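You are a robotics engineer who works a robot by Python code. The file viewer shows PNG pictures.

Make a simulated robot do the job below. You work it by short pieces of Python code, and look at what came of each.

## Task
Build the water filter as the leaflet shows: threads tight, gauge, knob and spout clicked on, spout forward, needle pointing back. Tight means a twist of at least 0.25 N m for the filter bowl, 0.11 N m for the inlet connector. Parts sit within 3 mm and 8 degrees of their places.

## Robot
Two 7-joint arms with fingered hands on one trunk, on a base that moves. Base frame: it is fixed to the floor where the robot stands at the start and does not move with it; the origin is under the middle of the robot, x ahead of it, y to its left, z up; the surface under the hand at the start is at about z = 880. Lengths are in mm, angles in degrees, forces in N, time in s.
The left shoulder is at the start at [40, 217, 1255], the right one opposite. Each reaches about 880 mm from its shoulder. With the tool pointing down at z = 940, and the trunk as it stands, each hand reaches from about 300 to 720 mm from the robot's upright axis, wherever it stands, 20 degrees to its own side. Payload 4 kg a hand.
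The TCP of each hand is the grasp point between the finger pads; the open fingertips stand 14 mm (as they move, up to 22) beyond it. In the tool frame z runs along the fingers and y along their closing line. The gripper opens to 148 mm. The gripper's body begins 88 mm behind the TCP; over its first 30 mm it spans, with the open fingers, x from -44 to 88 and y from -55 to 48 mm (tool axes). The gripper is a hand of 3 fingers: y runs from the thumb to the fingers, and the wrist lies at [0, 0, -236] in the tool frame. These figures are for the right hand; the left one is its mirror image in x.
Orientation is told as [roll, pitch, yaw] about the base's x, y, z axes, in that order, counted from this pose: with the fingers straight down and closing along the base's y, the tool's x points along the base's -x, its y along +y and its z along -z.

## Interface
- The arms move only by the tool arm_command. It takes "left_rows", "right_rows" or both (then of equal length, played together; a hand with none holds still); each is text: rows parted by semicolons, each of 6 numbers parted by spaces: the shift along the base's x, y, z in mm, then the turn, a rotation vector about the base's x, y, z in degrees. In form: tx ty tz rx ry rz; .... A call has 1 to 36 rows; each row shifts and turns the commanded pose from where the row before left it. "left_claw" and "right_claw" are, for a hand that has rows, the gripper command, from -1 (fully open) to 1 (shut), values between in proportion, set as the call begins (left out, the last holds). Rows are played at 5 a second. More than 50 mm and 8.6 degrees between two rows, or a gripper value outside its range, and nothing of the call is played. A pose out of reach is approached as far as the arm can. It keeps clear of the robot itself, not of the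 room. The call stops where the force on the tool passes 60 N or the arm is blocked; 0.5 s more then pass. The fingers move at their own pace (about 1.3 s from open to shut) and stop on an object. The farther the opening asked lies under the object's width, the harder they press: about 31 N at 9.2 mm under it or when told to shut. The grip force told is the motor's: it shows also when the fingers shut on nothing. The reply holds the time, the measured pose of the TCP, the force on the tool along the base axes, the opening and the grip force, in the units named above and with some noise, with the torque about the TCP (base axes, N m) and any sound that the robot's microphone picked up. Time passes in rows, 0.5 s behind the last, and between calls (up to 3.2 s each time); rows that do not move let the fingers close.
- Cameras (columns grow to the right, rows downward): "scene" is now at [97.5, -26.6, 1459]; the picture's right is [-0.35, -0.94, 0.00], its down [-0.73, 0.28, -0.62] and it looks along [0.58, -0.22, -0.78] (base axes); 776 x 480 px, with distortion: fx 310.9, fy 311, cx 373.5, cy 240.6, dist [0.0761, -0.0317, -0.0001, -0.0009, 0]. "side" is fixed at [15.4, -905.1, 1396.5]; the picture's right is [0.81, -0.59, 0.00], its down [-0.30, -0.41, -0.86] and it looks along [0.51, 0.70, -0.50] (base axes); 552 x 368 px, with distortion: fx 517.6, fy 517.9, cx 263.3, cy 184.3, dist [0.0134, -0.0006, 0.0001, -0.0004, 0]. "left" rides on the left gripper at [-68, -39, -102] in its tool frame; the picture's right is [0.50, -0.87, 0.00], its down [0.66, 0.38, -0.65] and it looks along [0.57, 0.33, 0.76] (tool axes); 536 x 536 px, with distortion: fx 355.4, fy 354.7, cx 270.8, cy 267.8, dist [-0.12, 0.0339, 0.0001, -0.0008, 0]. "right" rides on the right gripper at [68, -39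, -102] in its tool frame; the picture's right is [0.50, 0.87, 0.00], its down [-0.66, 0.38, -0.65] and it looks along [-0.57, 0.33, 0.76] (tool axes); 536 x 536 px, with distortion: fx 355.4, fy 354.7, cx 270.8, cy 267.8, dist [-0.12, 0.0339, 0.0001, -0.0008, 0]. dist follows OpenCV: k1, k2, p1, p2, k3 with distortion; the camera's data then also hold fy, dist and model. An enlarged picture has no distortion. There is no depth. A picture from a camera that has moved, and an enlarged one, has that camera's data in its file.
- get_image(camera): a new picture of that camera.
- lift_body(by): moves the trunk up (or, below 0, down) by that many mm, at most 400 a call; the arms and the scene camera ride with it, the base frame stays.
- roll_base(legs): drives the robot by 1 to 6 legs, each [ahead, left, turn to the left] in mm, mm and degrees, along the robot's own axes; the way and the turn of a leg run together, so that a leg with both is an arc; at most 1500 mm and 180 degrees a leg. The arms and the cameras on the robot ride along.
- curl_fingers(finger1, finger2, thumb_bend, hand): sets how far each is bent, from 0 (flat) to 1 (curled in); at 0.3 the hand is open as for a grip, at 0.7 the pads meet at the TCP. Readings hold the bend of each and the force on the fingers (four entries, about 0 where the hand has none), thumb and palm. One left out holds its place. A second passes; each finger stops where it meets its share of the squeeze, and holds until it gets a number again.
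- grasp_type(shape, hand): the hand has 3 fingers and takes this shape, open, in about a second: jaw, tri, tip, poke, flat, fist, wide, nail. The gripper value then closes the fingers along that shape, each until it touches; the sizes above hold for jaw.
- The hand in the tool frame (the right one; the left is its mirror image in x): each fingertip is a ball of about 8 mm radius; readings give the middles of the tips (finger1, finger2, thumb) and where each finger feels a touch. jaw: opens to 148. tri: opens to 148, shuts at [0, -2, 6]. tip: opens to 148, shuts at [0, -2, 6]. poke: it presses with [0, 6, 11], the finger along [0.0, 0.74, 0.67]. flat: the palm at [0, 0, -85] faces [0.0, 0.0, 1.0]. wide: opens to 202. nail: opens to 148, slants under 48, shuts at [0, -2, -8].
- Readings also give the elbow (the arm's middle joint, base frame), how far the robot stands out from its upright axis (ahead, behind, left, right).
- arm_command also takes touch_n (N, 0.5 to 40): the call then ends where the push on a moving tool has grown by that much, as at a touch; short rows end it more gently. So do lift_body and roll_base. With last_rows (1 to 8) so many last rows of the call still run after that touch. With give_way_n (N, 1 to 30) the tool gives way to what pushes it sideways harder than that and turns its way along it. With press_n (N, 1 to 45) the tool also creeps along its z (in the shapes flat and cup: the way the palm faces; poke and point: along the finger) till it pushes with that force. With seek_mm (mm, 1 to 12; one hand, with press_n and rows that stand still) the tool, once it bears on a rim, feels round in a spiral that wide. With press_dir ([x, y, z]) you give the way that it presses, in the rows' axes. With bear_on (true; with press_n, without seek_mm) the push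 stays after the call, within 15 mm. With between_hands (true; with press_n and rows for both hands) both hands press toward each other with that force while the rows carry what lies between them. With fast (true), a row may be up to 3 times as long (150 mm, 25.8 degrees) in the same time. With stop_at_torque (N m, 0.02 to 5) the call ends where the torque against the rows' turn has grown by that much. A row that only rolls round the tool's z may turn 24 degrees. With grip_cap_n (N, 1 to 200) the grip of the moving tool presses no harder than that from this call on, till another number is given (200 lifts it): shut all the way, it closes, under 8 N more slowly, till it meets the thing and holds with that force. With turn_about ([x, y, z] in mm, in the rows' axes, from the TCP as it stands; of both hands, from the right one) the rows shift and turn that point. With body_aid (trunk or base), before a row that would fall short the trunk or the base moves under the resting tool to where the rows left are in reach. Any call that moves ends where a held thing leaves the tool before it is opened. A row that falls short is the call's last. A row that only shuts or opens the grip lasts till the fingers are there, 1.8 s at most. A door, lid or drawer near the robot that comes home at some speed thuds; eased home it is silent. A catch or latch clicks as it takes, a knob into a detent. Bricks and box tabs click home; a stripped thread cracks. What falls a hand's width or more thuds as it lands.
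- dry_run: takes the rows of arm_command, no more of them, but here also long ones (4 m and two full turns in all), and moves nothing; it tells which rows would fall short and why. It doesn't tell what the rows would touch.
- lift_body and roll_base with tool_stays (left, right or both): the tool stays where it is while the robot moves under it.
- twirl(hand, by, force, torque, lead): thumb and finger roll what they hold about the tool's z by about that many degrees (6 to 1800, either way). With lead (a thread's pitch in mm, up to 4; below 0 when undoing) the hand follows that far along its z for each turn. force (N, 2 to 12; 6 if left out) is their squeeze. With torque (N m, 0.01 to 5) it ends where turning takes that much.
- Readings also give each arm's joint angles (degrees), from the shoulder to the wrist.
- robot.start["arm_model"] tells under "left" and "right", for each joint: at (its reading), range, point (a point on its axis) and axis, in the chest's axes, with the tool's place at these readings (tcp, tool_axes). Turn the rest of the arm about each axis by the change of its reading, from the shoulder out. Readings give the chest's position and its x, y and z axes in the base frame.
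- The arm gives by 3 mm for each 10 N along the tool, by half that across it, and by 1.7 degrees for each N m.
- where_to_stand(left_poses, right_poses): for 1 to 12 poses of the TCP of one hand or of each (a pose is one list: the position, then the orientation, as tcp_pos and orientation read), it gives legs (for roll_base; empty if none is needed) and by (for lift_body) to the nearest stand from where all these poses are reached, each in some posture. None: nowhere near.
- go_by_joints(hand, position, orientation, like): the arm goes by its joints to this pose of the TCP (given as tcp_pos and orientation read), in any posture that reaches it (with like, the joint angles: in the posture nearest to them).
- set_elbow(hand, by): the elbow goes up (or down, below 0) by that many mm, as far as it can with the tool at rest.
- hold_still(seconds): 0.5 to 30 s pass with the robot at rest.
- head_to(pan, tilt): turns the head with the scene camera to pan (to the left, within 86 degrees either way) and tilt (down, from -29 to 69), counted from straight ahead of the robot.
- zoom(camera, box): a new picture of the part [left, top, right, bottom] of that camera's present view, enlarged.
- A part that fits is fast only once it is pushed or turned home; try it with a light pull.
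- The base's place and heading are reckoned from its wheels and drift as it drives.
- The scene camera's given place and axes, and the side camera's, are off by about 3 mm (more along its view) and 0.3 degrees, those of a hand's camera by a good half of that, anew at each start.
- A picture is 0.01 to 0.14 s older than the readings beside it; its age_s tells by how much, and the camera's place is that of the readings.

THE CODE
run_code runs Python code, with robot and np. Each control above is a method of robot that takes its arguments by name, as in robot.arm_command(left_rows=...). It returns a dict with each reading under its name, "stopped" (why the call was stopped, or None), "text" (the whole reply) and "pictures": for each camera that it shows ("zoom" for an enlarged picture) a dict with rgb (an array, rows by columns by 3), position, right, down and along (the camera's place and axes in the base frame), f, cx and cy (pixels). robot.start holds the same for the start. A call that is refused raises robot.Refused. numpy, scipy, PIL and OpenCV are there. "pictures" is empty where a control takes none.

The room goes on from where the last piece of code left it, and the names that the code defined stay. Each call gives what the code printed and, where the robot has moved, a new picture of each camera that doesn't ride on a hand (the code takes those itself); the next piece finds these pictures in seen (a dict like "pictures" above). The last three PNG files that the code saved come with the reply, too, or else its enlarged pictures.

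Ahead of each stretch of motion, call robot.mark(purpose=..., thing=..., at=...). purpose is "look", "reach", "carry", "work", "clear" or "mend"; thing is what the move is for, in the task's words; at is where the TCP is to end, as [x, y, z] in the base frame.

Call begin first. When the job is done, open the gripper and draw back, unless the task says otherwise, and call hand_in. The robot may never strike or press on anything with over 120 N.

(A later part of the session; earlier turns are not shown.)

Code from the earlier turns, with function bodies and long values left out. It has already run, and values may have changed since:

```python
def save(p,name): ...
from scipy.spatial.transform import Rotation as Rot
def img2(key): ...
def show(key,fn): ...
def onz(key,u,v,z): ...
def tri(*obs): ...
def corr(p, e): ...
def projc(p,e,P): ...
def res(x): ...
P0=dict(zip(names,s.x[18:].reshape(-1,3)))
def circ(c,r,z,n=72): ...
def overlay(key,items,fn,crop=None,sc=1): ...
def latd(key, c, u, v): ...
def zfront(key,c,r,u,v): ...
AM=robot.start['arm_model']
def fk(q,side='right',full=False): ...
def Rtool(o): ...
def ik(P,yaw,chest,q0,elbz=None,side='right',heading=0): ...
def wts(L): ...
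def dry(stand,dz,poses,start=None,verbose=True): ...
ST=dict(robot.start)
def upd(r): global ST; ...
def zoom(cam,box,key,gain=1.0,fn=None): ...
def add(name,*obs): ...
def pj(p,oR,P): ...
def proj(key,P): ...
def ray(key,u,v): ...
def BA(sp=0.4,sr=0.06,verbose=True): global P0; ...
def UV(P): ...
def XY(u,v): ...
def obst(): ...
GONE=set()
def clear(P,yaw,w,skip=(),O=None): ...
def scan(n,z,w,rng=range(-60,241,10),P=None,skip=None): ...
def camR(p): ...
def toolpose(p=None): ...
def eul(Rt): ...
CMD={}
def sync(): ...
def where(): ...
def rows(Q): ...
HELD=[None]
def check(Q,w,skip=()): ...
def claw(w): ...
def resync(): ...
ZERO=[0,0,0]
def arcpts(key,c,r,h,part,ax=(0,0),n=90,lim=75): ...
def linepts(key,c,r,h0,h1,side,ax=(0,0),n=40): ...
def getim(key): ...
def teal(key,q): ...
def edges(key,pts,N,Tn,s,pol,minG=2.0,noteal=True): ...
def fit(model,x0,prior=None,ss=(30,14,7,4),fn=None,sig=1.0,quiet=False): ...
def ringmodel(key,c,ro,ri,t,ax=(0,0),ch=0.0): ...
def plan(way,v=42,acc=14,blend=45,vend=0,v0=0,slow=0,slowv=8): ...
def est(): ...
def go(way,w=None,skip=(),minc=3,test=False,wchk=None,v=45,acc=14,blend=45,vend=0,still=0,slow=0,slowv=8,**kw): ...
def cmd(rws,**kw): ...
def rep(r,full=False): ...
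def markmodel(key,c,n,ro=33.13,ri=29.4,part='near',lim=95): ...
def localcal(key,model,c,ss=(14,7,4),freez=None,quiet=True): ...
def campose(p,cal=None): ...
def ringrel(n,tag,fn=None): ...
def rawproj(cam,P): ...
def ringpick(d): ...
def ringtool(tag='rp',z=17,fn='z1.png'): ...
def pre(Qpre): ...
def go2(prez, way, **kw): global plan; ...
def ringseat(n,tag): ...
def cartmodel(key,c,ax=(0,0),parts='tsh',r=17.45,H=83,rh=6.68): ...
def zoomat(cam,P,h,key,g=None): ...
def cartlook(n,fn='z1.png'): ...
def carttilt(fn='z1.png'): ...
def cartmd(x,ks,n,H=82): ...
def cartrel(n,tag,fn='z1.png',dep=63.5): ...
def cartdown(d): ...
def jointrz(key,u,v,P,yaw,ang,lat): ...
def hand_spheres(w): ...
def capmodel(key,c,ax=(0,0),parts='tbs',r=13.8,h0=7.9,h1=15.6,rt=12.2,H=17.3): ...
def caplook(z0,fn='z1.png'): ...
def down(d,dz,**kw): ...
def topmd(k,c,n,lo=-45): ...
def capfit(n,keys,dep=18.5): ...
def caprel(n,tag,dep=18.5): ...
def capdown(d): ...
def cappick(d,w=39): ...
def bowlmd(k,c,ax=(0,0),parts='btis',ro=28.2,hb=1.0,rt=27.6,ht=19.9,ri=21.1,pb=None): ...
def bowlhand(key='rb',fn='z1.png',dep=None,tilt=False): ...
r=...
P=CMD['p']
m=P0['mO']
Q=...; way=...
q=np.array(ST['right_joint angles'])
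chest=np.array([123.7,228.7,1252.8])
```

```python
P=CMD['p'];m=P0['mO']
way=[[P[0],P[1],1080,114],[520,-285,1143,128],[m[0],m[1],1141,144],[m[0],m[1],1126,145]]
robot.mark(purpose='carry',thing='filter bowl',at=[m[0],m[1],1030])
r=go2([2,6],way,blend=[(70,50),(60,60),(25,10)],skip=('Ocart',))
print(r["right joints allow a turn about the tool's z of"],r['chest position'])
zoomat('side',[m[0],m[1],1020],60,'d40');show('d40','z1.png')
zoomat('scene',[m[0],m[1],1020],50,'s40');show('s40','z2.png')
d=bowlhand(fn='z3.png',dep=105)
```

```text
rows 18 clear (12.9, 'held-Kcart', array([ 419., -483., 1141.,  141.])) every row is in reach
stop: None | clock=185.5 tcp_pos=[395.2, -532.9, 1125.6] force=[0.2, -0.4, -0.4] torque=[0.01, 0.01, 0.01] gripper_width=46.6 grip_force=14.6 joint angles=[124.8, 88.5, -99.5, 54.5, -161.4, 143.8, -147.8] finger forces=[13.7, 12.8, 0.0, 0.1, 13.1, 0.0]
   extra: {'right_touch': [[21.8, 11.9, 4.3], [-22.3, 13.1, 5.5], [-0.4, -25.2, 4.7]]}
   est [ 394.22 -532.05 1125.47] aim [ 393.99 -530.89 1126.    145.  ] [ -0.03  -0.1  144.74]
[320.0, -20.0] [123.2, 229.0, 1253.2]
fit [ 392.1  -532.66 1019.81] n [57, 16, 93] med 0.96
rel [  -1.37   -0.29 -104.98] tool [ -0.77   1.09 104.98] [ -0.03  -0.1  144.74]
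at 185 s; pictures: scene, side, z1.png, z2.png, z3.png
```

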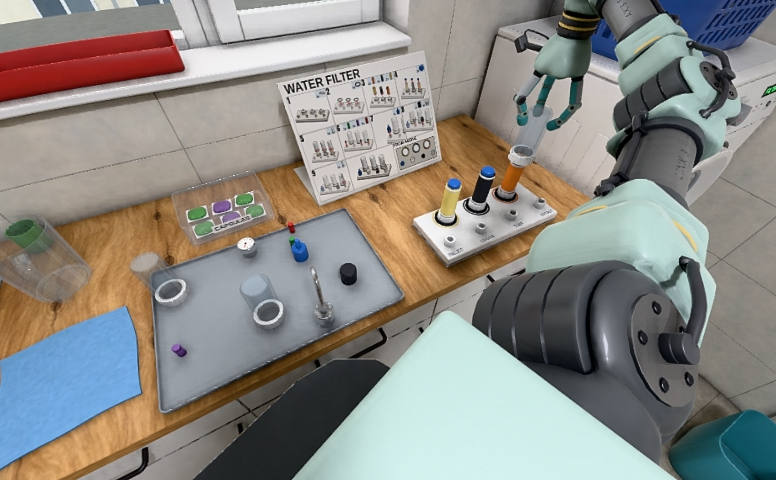

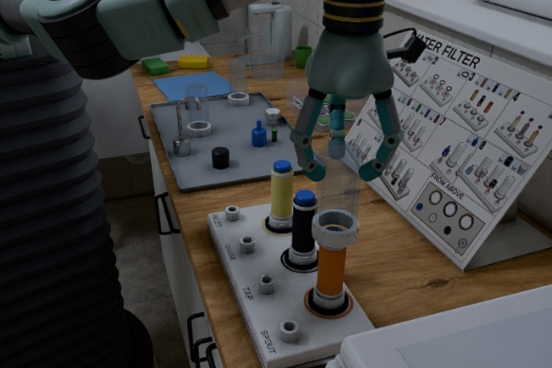

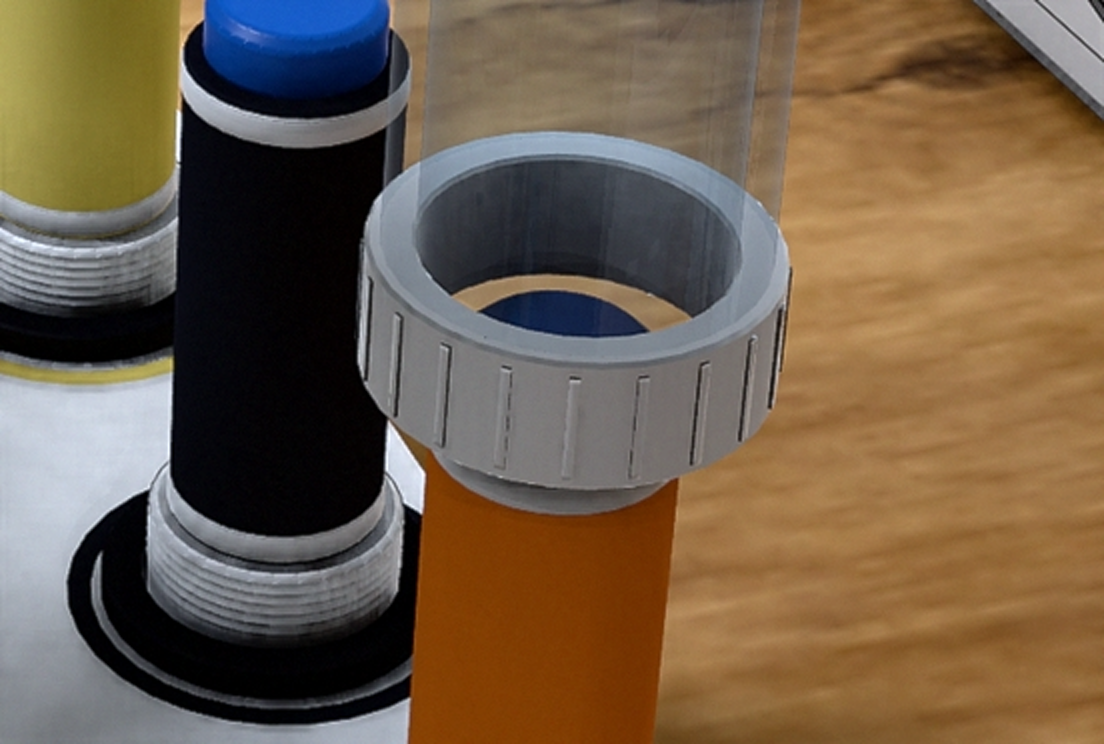

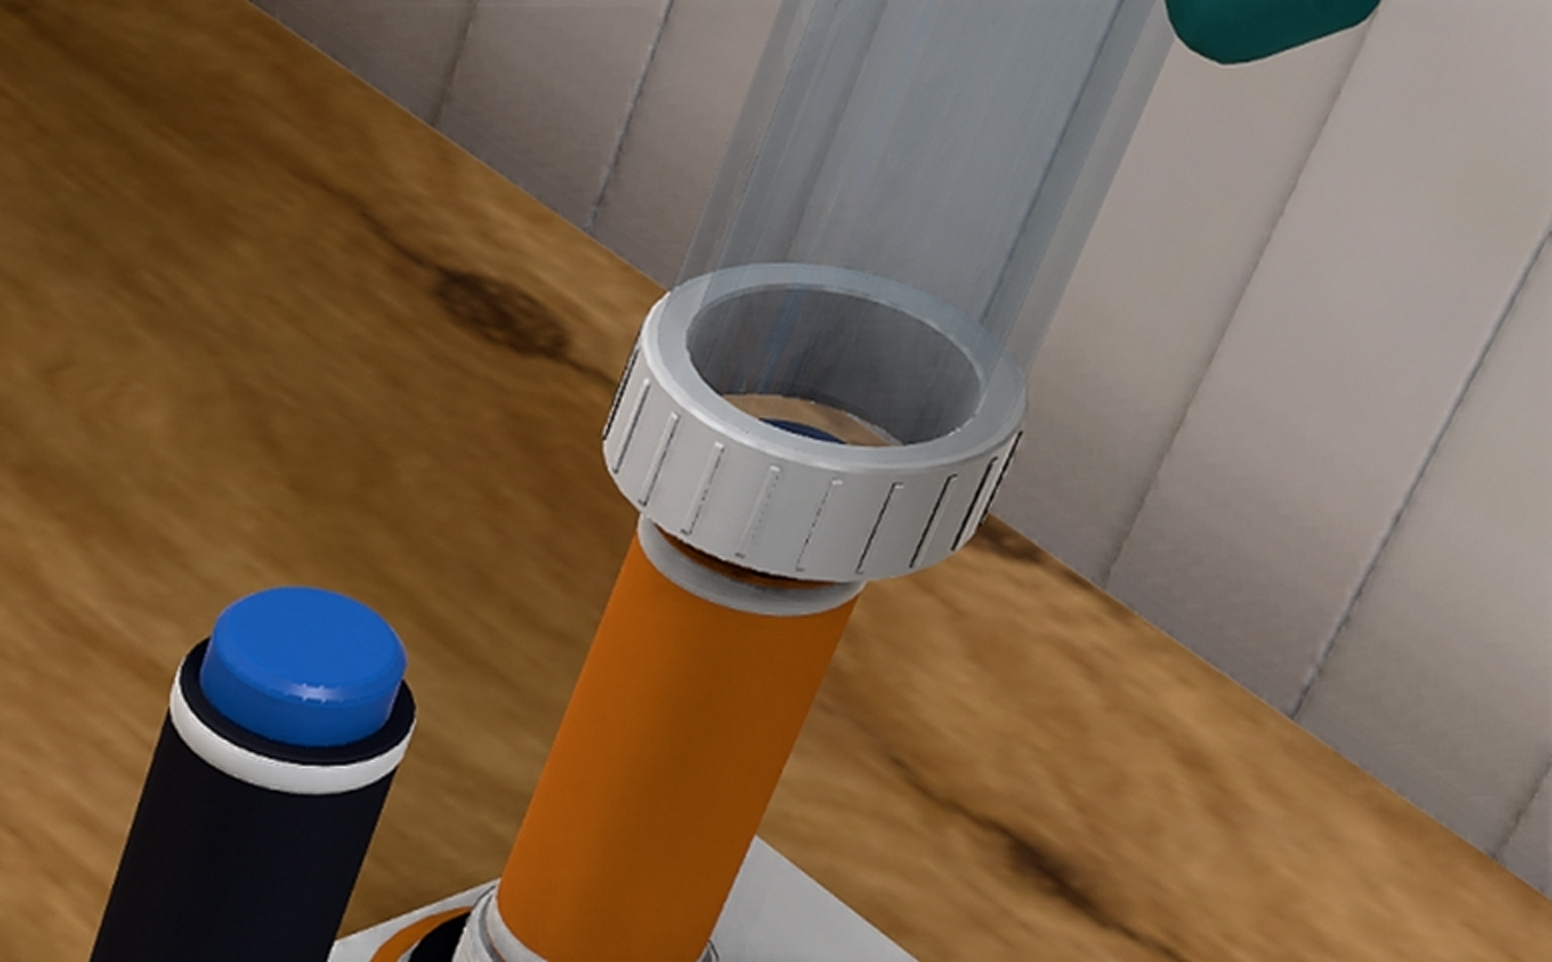

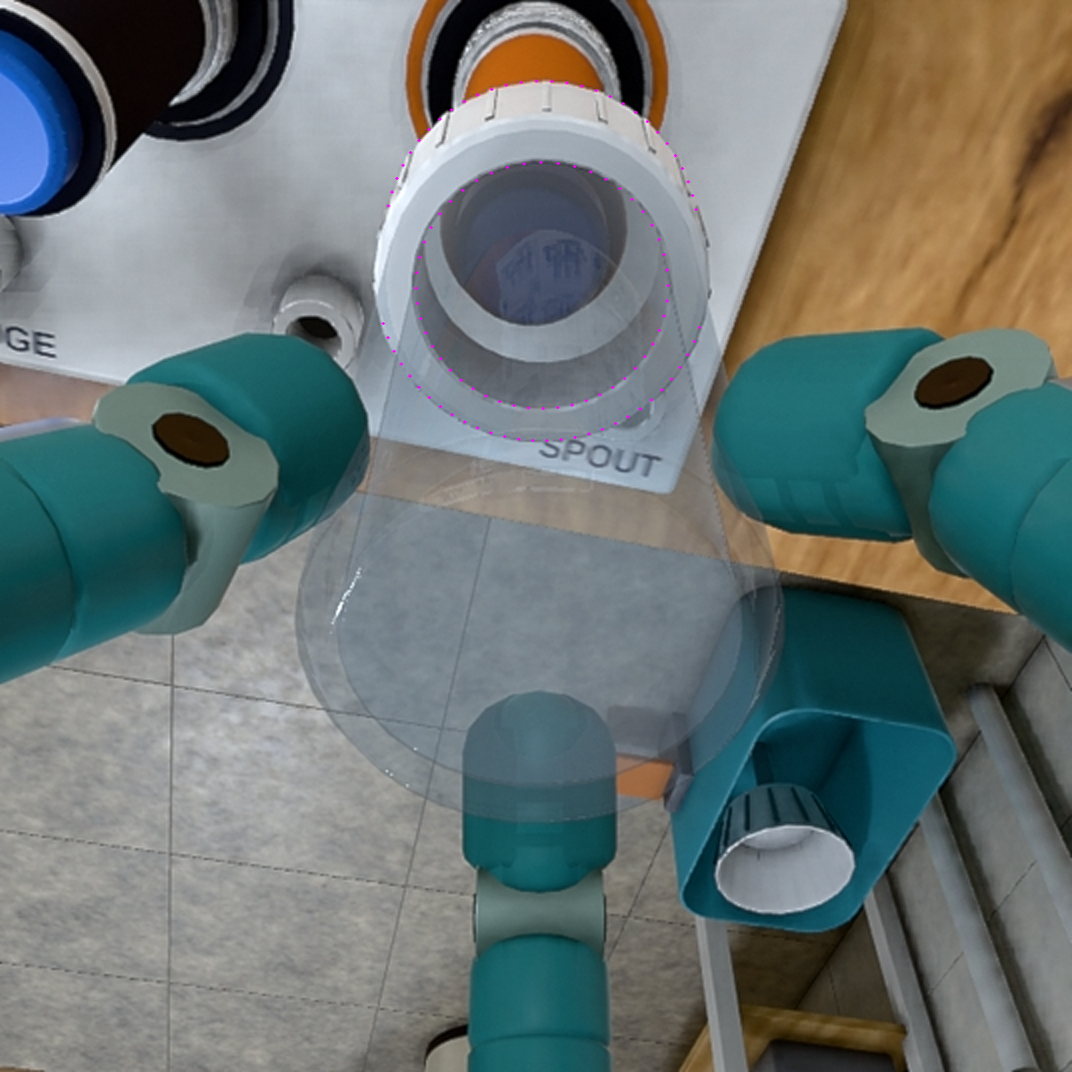

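```python
def bowlfull(k,x,tube=True):
    M=bowlmd(k,x[:3],x[3:5],parts='btis')
    if tube: M+=[(k,linepts(k,x[:3],25.6,28,88,s,x[3:5],n=40),None) for s in (1,-1)]
    return M
def bowlrel(n,tag,dep=105,fn='z1.png',cal=True):
    m=P0['m'+n];P=CMD['p'];keys=[];z0=P[2]-dep
    H=(P[2]+5-m[2]+30)/2
    for cam,key,sc in [('side','d'+tag,.96),('scene','s'+tag,.62)]:
        zoomat(cam,[m[0],m[1],(m[2]-25+P[2])/2],H*sc+8,key)
        print(cam,localcal(key,lambda k,c:markmodel(k,c,'pin'+n,lim=85),m,ss=(10,7,4)),end=' ');keys.append(key)
    print()
    x=fit(lambda x:sum([bowlfull(k,x) for k in keys],[]),[P[0],P[1],z0,0,0],prior=[30,30,10,6,6],ss=(16,10,6,4),fn=fn)
    ax=Rot.from_rotvec(np.radians([x[3],x[4],0])).as_matrix()[:,2]
    print('offset bottom',x[:3]-m,'tilt',x[3:],'at grip',(x[:3]+ax*99-m)[:2]);return x[:3]-m,x[3:]
d,tl=bowlrel('O','41')
```

```text
side [ 0.09 -0.09  0.  ] scene [-0.81  1.8   0.  ] 
fit [ 394.23 -531.82 1021.04    0.      0.09] n [59, 58, 96, 16, 16, 13, 26, 58, 34, 100, 16, 15, 32, 16] med 0.5
offset bottom [  0.24  -0.93 110.24] tilt [0.   0.09] at grip [ 0.4  -0.93]
at 185 s; pictures: z1.png, z1_1.png
```

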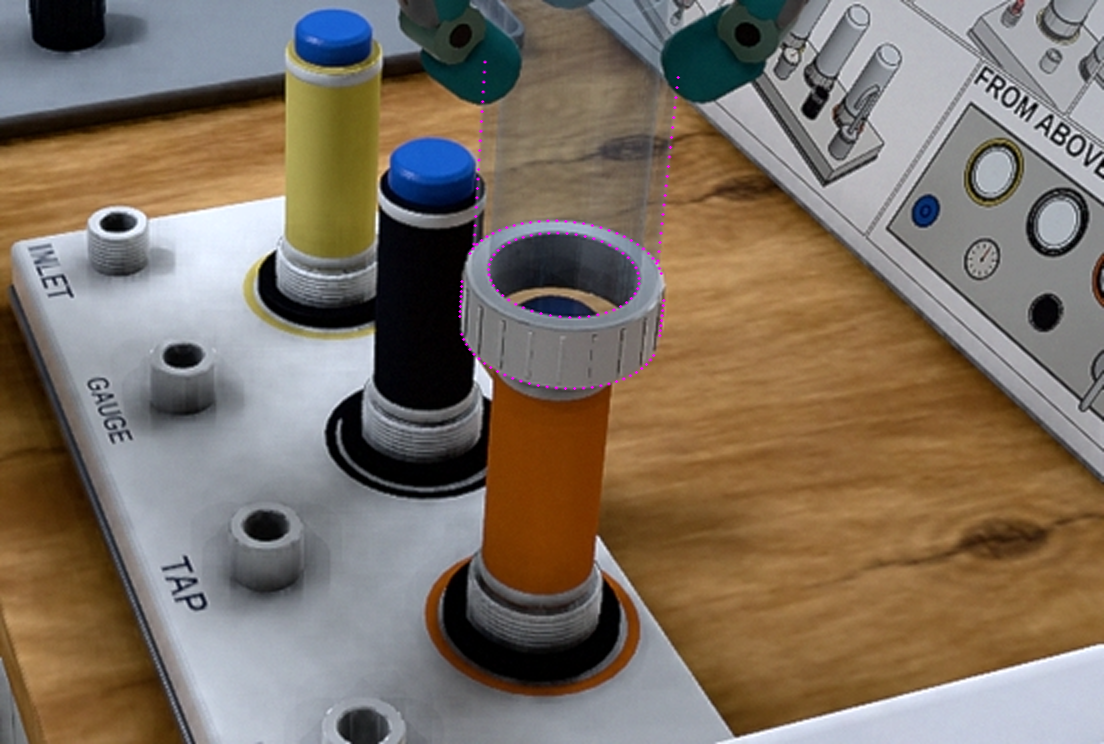

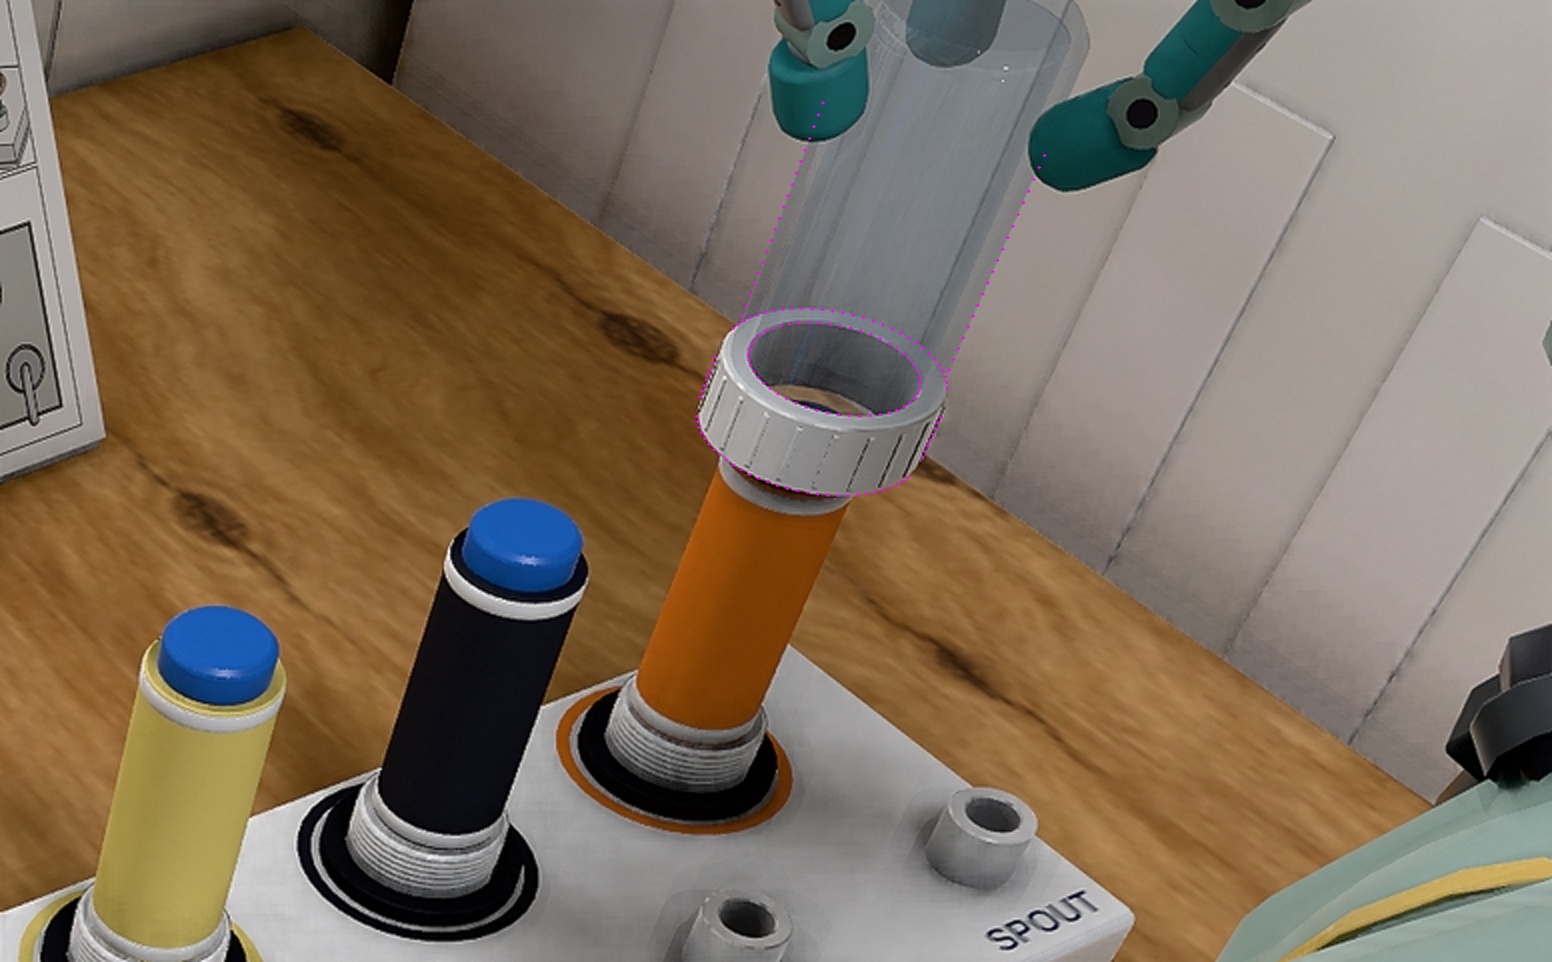

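```python
def bowlslide(d,dyaw,zend=23.5):
    dz=-(d[2]-zend);w=np.array([2,4]+[8]*9+[5,2.5]);w=w/w.sum()
    wy=np.array([0,0]+[1]*9+[.5,.2]);wy=wy/wy.sum()
    R=[[0,0,dz*a,0,0,dyaw*b] for a,b in zip(w,wy)]
    R[0][:2]=-d[:2]*.6;R[1][:2]=-d[:2]*.4
    s=';'.join(' '.join('%.2f'%v for v in r) for r in R)
    dr=robot.dry_run(right_rows=s)['text'].split('\n')[0];print(dr);assert 'every row' in dr
    r=cmd(R,touch_n=4);print(r["right joints allow a turn about the tool's z of"]);return r
r=bowlslide(d,33)
d,tl=bowlrel('O','42')
```

```text
every row is in reach
stop: None | clock=189.5 tcp_pos=[394.3, -530.3, 1039.3] force=[0.8, -0.1, -0.6] torque=[0.01, 0.01, 0.02] gripper_width=46.7 grip_force=14.4 joint angles=[113.8, 92.5, -106.2, 59.2, -134.9, 118.6, -160.9] finger forces=[13.0, 12.3, 0.1, 0.0, 12.9, 0.1]
   extra: {'right_touch': [[22.4, 12.3, 4.6], [-21.5, 13.2, 5.3], [0.0, -25.8, 4.8]]}
   at [ 393.6  -530.28 1039.7 ] [ -0.26  -0.49 177.95]
[330.0, -10.0]
side [-0.03 -0.31  0.  ] scene [-0.8  1.7  0. ] 
fit [ 394.01 -530.12  935.28   -0.12    0.27] n [58, 26, 63, 16, 16, 16, 35, 56, 21, 67, 16, 16, 39, 40] med 0.74
offset bottom [ 0.02  0.77 24.48] tilt [-0.12  0.27] at grip [0.48 0.98]
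at 190 s; pictures: scene, side, z1.png, z1_1.png
```

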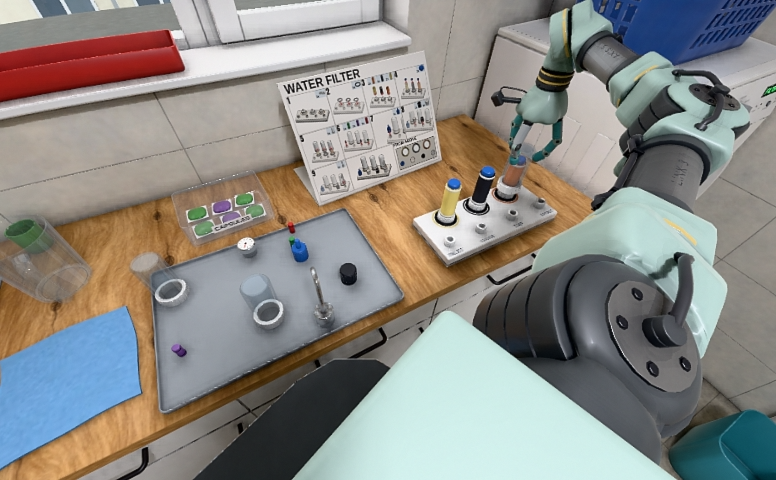

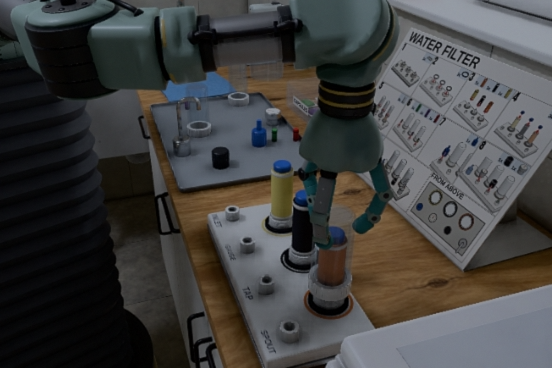

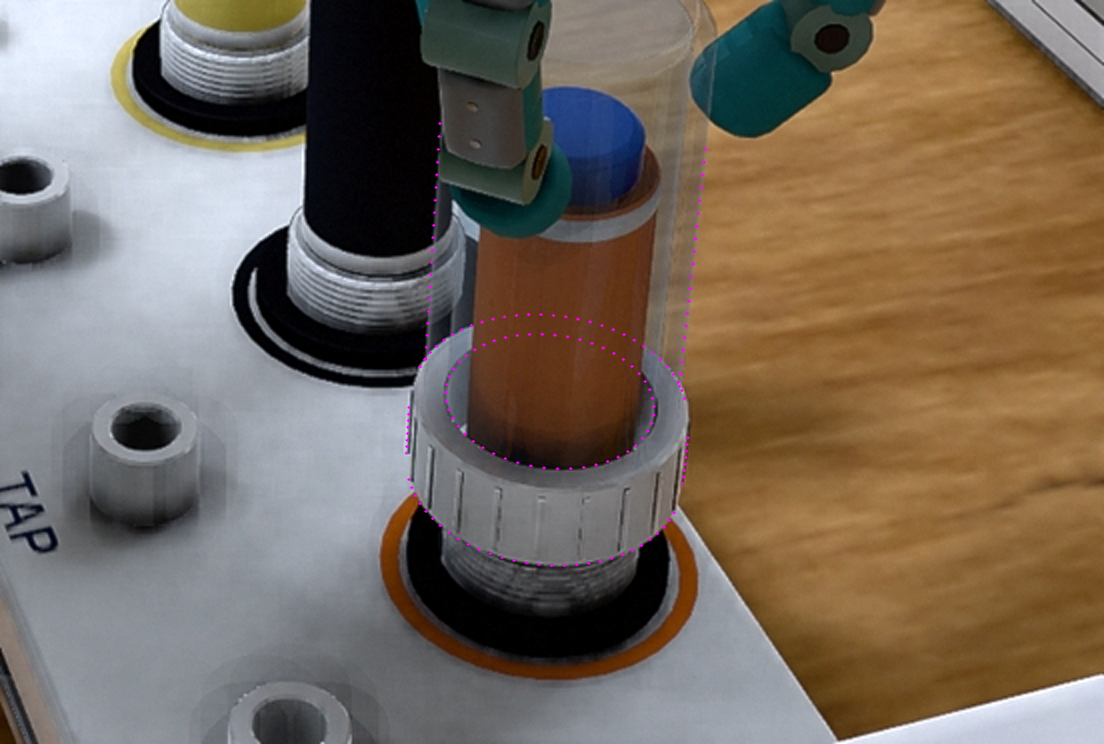

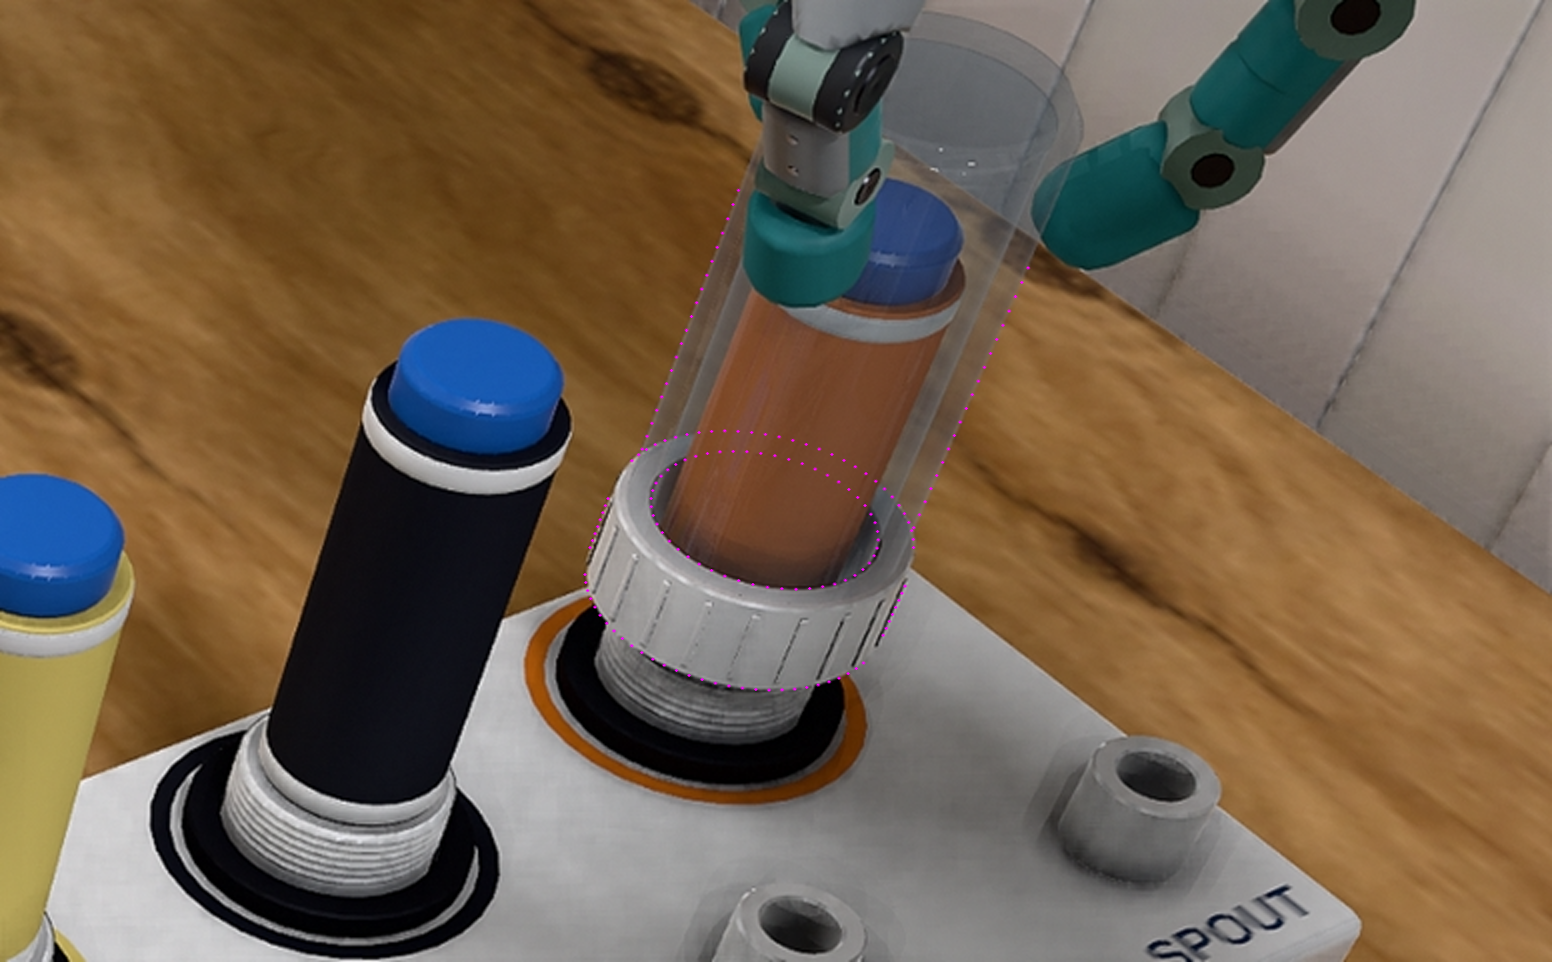

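```python
r=cmd([[-.15,-.55,-1.5],[-.05,-.3,-2]]+[[0,0,-1.6]]*10,touch_n=4)
print(r.get('sound'))
d,tl=bowlrel('O','43')
```

```text
stop: stopped in row 9 (right hand): the force on the tool changed by as much as was asked; the commanded pose now lies on the row's line, as far along as the tool got | clock=191.8 tcp_pos=[393.3, -530.5, 1028.8] force=[-1.5, 0.5, 0.1] torque=[-0.03, -0.05, 0.04] gripper_width=47.2 grip_force=13.8 joint angles=[112.5, 92.6, -107.2, 59.0, -132.0, 115.5, -159.3] finger forces=[12.1, 12.4, 0.1, 0.1, 13.4, 0.0]
   extra: {'right_touch': [[22.0, 11.8, 5.2], [-21.7, 12.9, 4.6], [-0.3, -25.2, 5.1]], 'stopped in row 9 (right hand)': "the force on the tool changed by as much as was asked; the commanded pose now lies on the row's line, as far along as the tool got"}
   at [ 394.05 -531.35 1029.44] [ -0.26  -0.46 177.9 ]
None
side [-0.06 -0.37  0.  ] scene [-0.93  1.82  0.  ] 
fit [ 394.05 -530.85  925.28   -0.05   -0.02] n [60, 22, 56, 15, 16, 18, 33, 60, 14, 58, 14, 16, 40, 40] med 0.66
offset bottom [ 0.06  0.04 14.48] tilt [-0.05 -0.02] at grip [0.03 0.14]
at 192 s; pictures: scene, side, z1.png, z1_1.png
```

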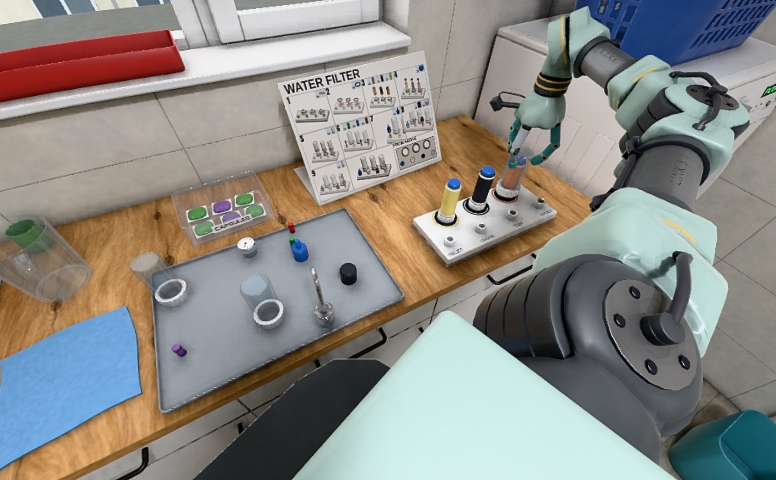

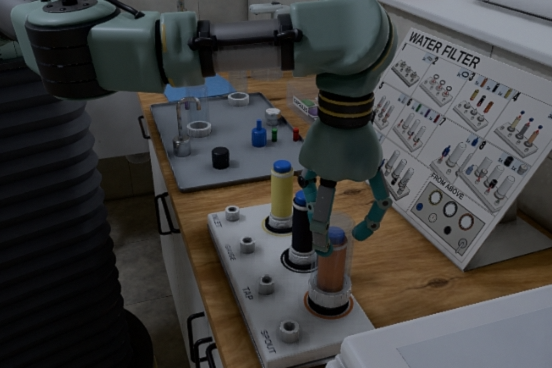

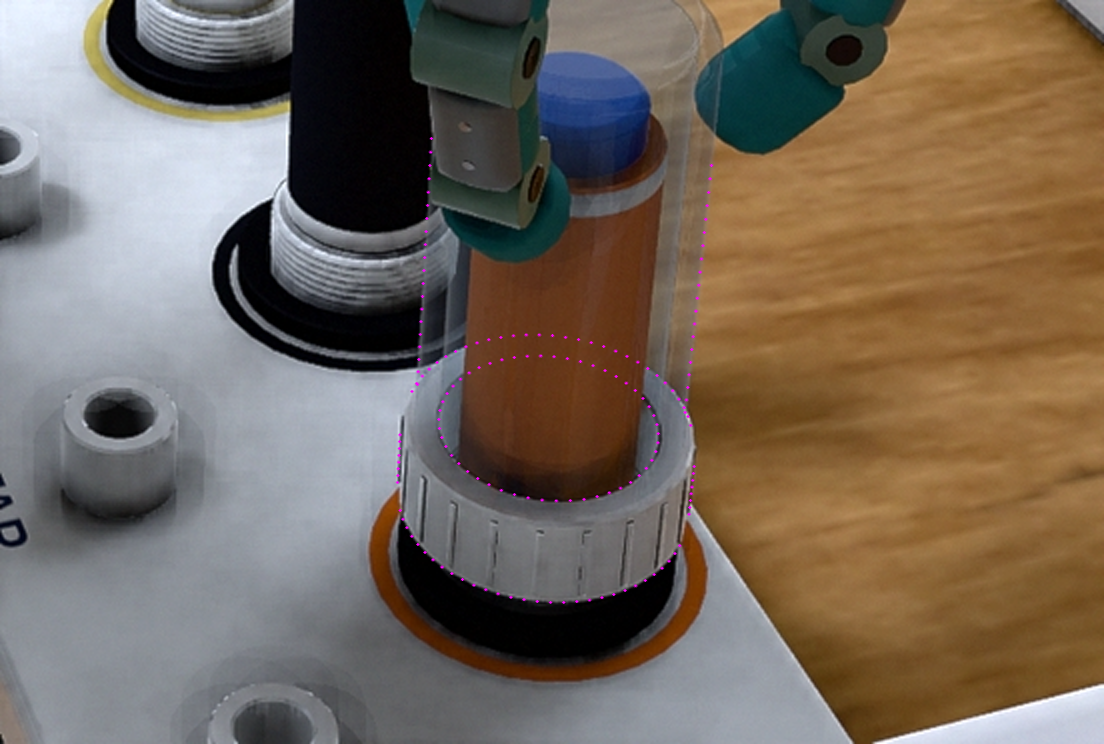

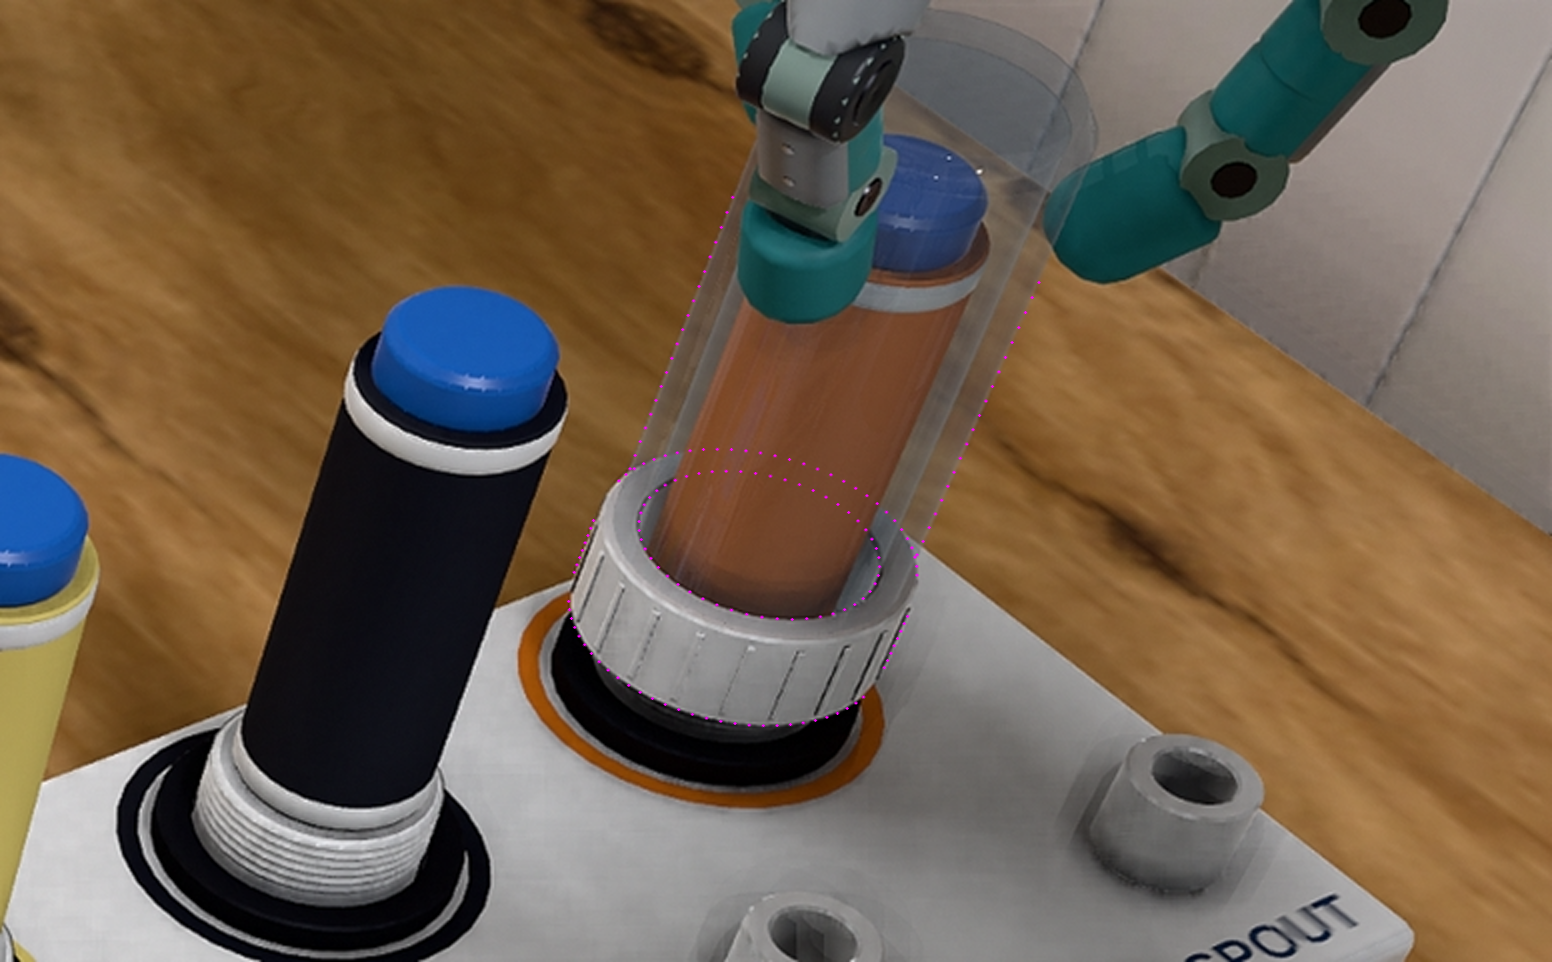

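```python
def spin(total,vmax=22,first=(7,15),last=(12,5)):
    s=np.sign(total);a=abs(total);f=list(first);l=list(last)
    rest=a-sum(f)-sum(l)
    if rest<=0: w=np.array(f+l,float);w*=a/w.sum()
    else: n=int(np.ceil(rest/vmax));w=np.array(f+[rest/n]*n+l,float)
    return [[0,0,0,0,0,s*v] for v in w]
def turn(R,**kw):
    y0=CMD['yaw'];j0=ST['right_joint angles'][6]
    r=robot.arm_command(right_rows=';'.join(' '.join('%.2f'%v for v in q) for q in R),**kw);rep(r)
    CMD['yaw']=y0-(r['right_joint angles'][6]-j0);P,e=sync();CMD['p']=est()
    print('   at',CMD['p'],e,'yaw',round(CMD['yaw'],1),'turned',round(CMD['yaw']-y0,1),r["right joints allow a turn about the tool's z of"]);return r
robot.mark(purpose='work',thing='filter bowl',at=[m[0],m[1],1022])
r=turn(spin(-320,18),press_n=4,stop_at_torque=0.2)
d,tl=bowlrel('O','44')
```

```text
stop: None | clock=196.3 tcp_pos=[394.8, -531.4, 1025.5] force=[-0.6, -2.5, 2.7] torque=[-0.03, -0.03, 0.05] gripper_width=47.3 grip_force=14.4 joint angles=[96.1, 92.5, -93.0, 59.1, -129.1, 113.3, 161.9] finger forces=[12.6, 13.9, 0.1, 0.0, 12.2, 0.0]
   extra: {'right_touch': [[22.4, 11.7, 4.7], [-22.0, 12.8, 5.0], [-0.3, -24.9, 4.5]]}
   at [ 394.32 -531.27 1026.08] [  -0.38   -0.18 -141.95] yaw -142.0 turned -319.8 [10.0, -330.0]
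side [-0.02 -0.34  0.  ] scene [-0.92  1.78  0.  ] 
fit [ 393.98 -530.96  922.59   -0.25   -0.04] n [59, 16, 60, 16, 16, 18, 34, 60, 11, 60, 12, 15, 36, 40] med 0.88
offset bottom [-0.01 -0.07 11.79] tilt [-0.25 -0.04] at grip [-0.08  0.37]
at 196 s; pictures: scene, side, z1.png, z1_1.png
```

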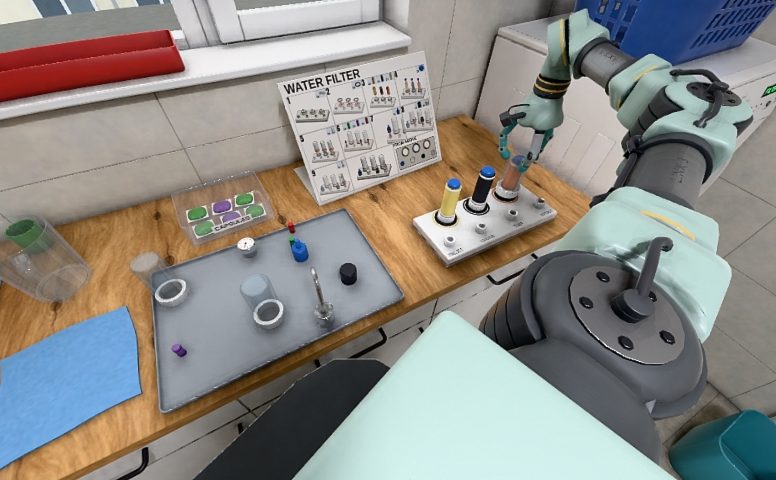

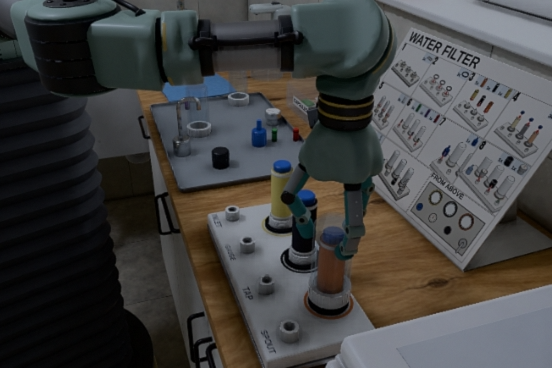

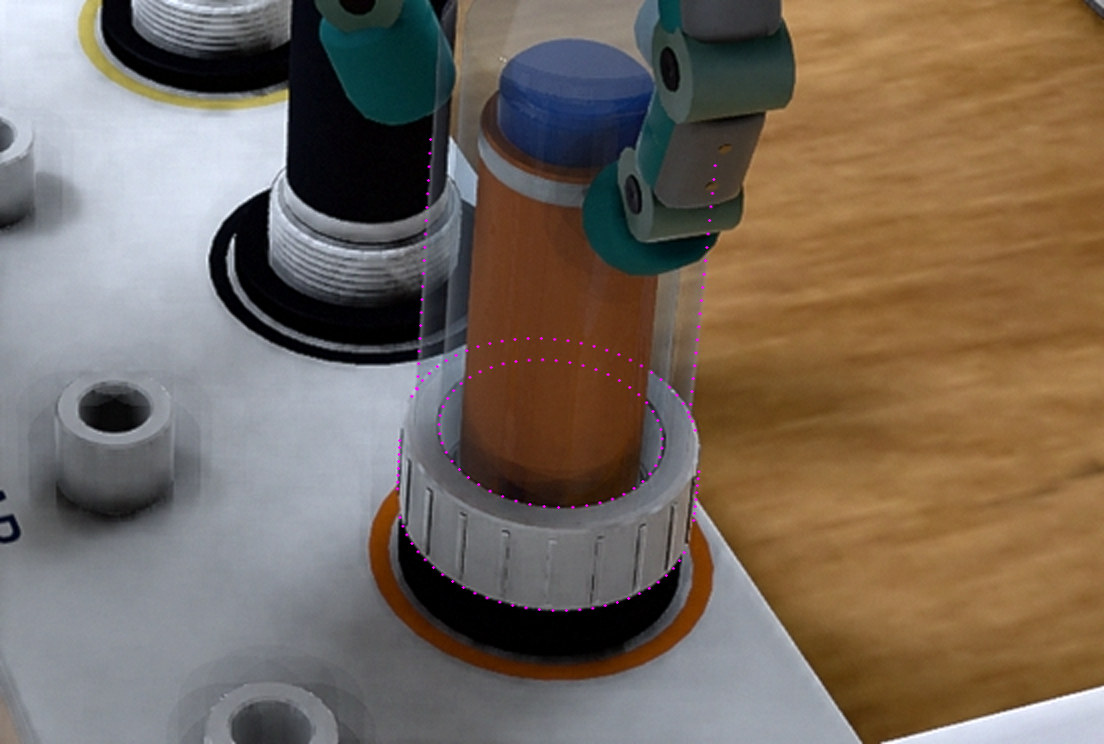

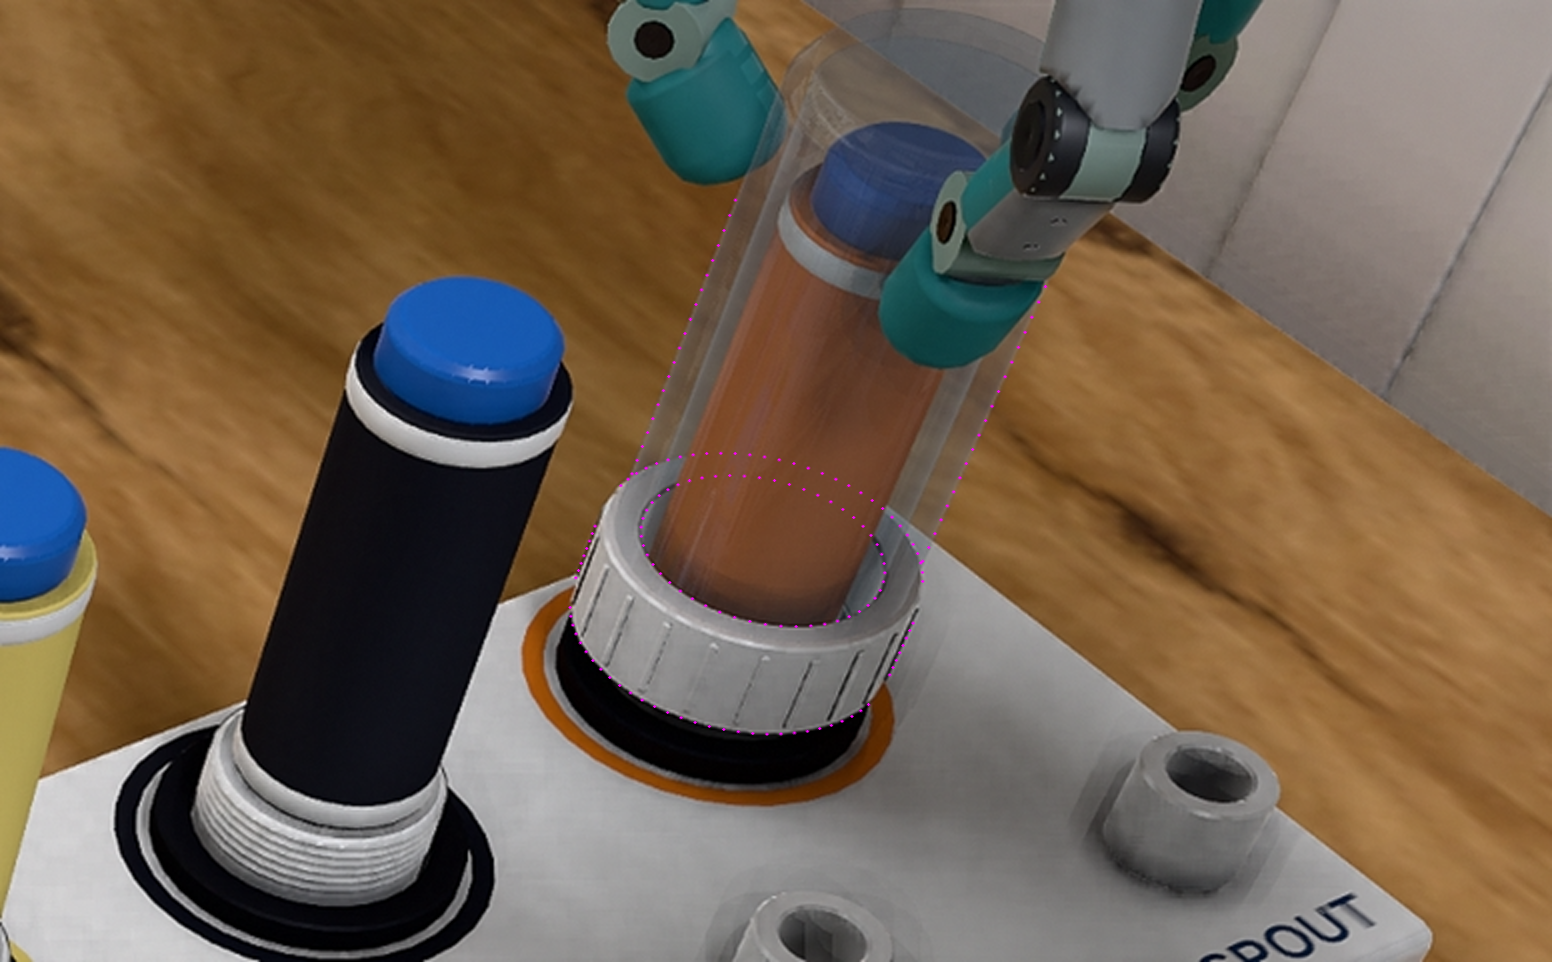

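```python
def windback(a,w=58,dz=1.0,dxy=(0,0)):
    R=spin(a,23.5,first=(8,18),last=(16,7));R[0][:3]=[dxy[0],dxy[1],dz]
    return turn([ZERO]+R,right_claw=claw(w))
r=windback(320)
d=bowlhand(dep=CMD['p'][2]-922.6)
```

```text
Traceback (most recent call last):
  File "code91", line 4, in <module>
    r=windback(320)
  File "code91", line 3, in windback
    return turn([ZERO]+R,right_claw=claw(w))
  File "code90", line 9, in turn
    r=robot.arm_command(right_rows=';'.join(' '.join('%.2f'%v for v in q) for q in R),**kw);rep(r)
Refused: a row must be a list of 6 entries
at 196 s; pictures: none, as the robot has not moved
```

```python
print(ZERO)
def rowtxt(R): return ';'.join(' '.join('%.2f'%v for v in (list(q)+[0]*6)[:6]) for q in R)
def turn(R,**kw):
    y0=CMD['yaw'];j0=ST['right_joint angles'][6]
    r=robot.arm_command(right_rows=rowtxt(R),**kw);rep(r)
    CMD['yaw']=y0-(r['right_joint angles'][6]-j0);P,e=sync();CMD['p']=est()
    print('   at',CMD['p'],e,'yaw',round(CMD['yaw'],1),'turned',round(CMD['yaw']-y0,1),r["right joints allow a turn about the tool's z of"]);return r
r=windback(320)
d=bowlhand(dep=CMD['p'][2]-922.6)
```

```text
[0, 0, 0]
stop: None | clock=200.8 tcp_pos=[394.7, -531.1, 1025.2] force=[0.1, 0.6, 0.8] torque=[0.0, 0.02, 0.04] gripper_width=58.9 grip_force=0.0 joint angles=[74.9, 92.7, -73.3, 59.3, -126.9, 112.2, -157.6] finger forces=[0.0, 0.0, 0.0, 0.1, 0.0, 0.1]
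   at [ 394.34 -530.97 1025.76] [ -0.21  -0.55 178.27] yaw 178.3 turned 320.2 [330.0, -10.0]
fit [ 389.04 -533.65  903.65] n [58, 15, 50] med 1.71
rel [  -4.94   -2.8  -122.67] tool [ -3.66   3.39 122.69] [ -0.21  -0.55 178.27]
at 201 s; pictures: scene, side, z1.png
```

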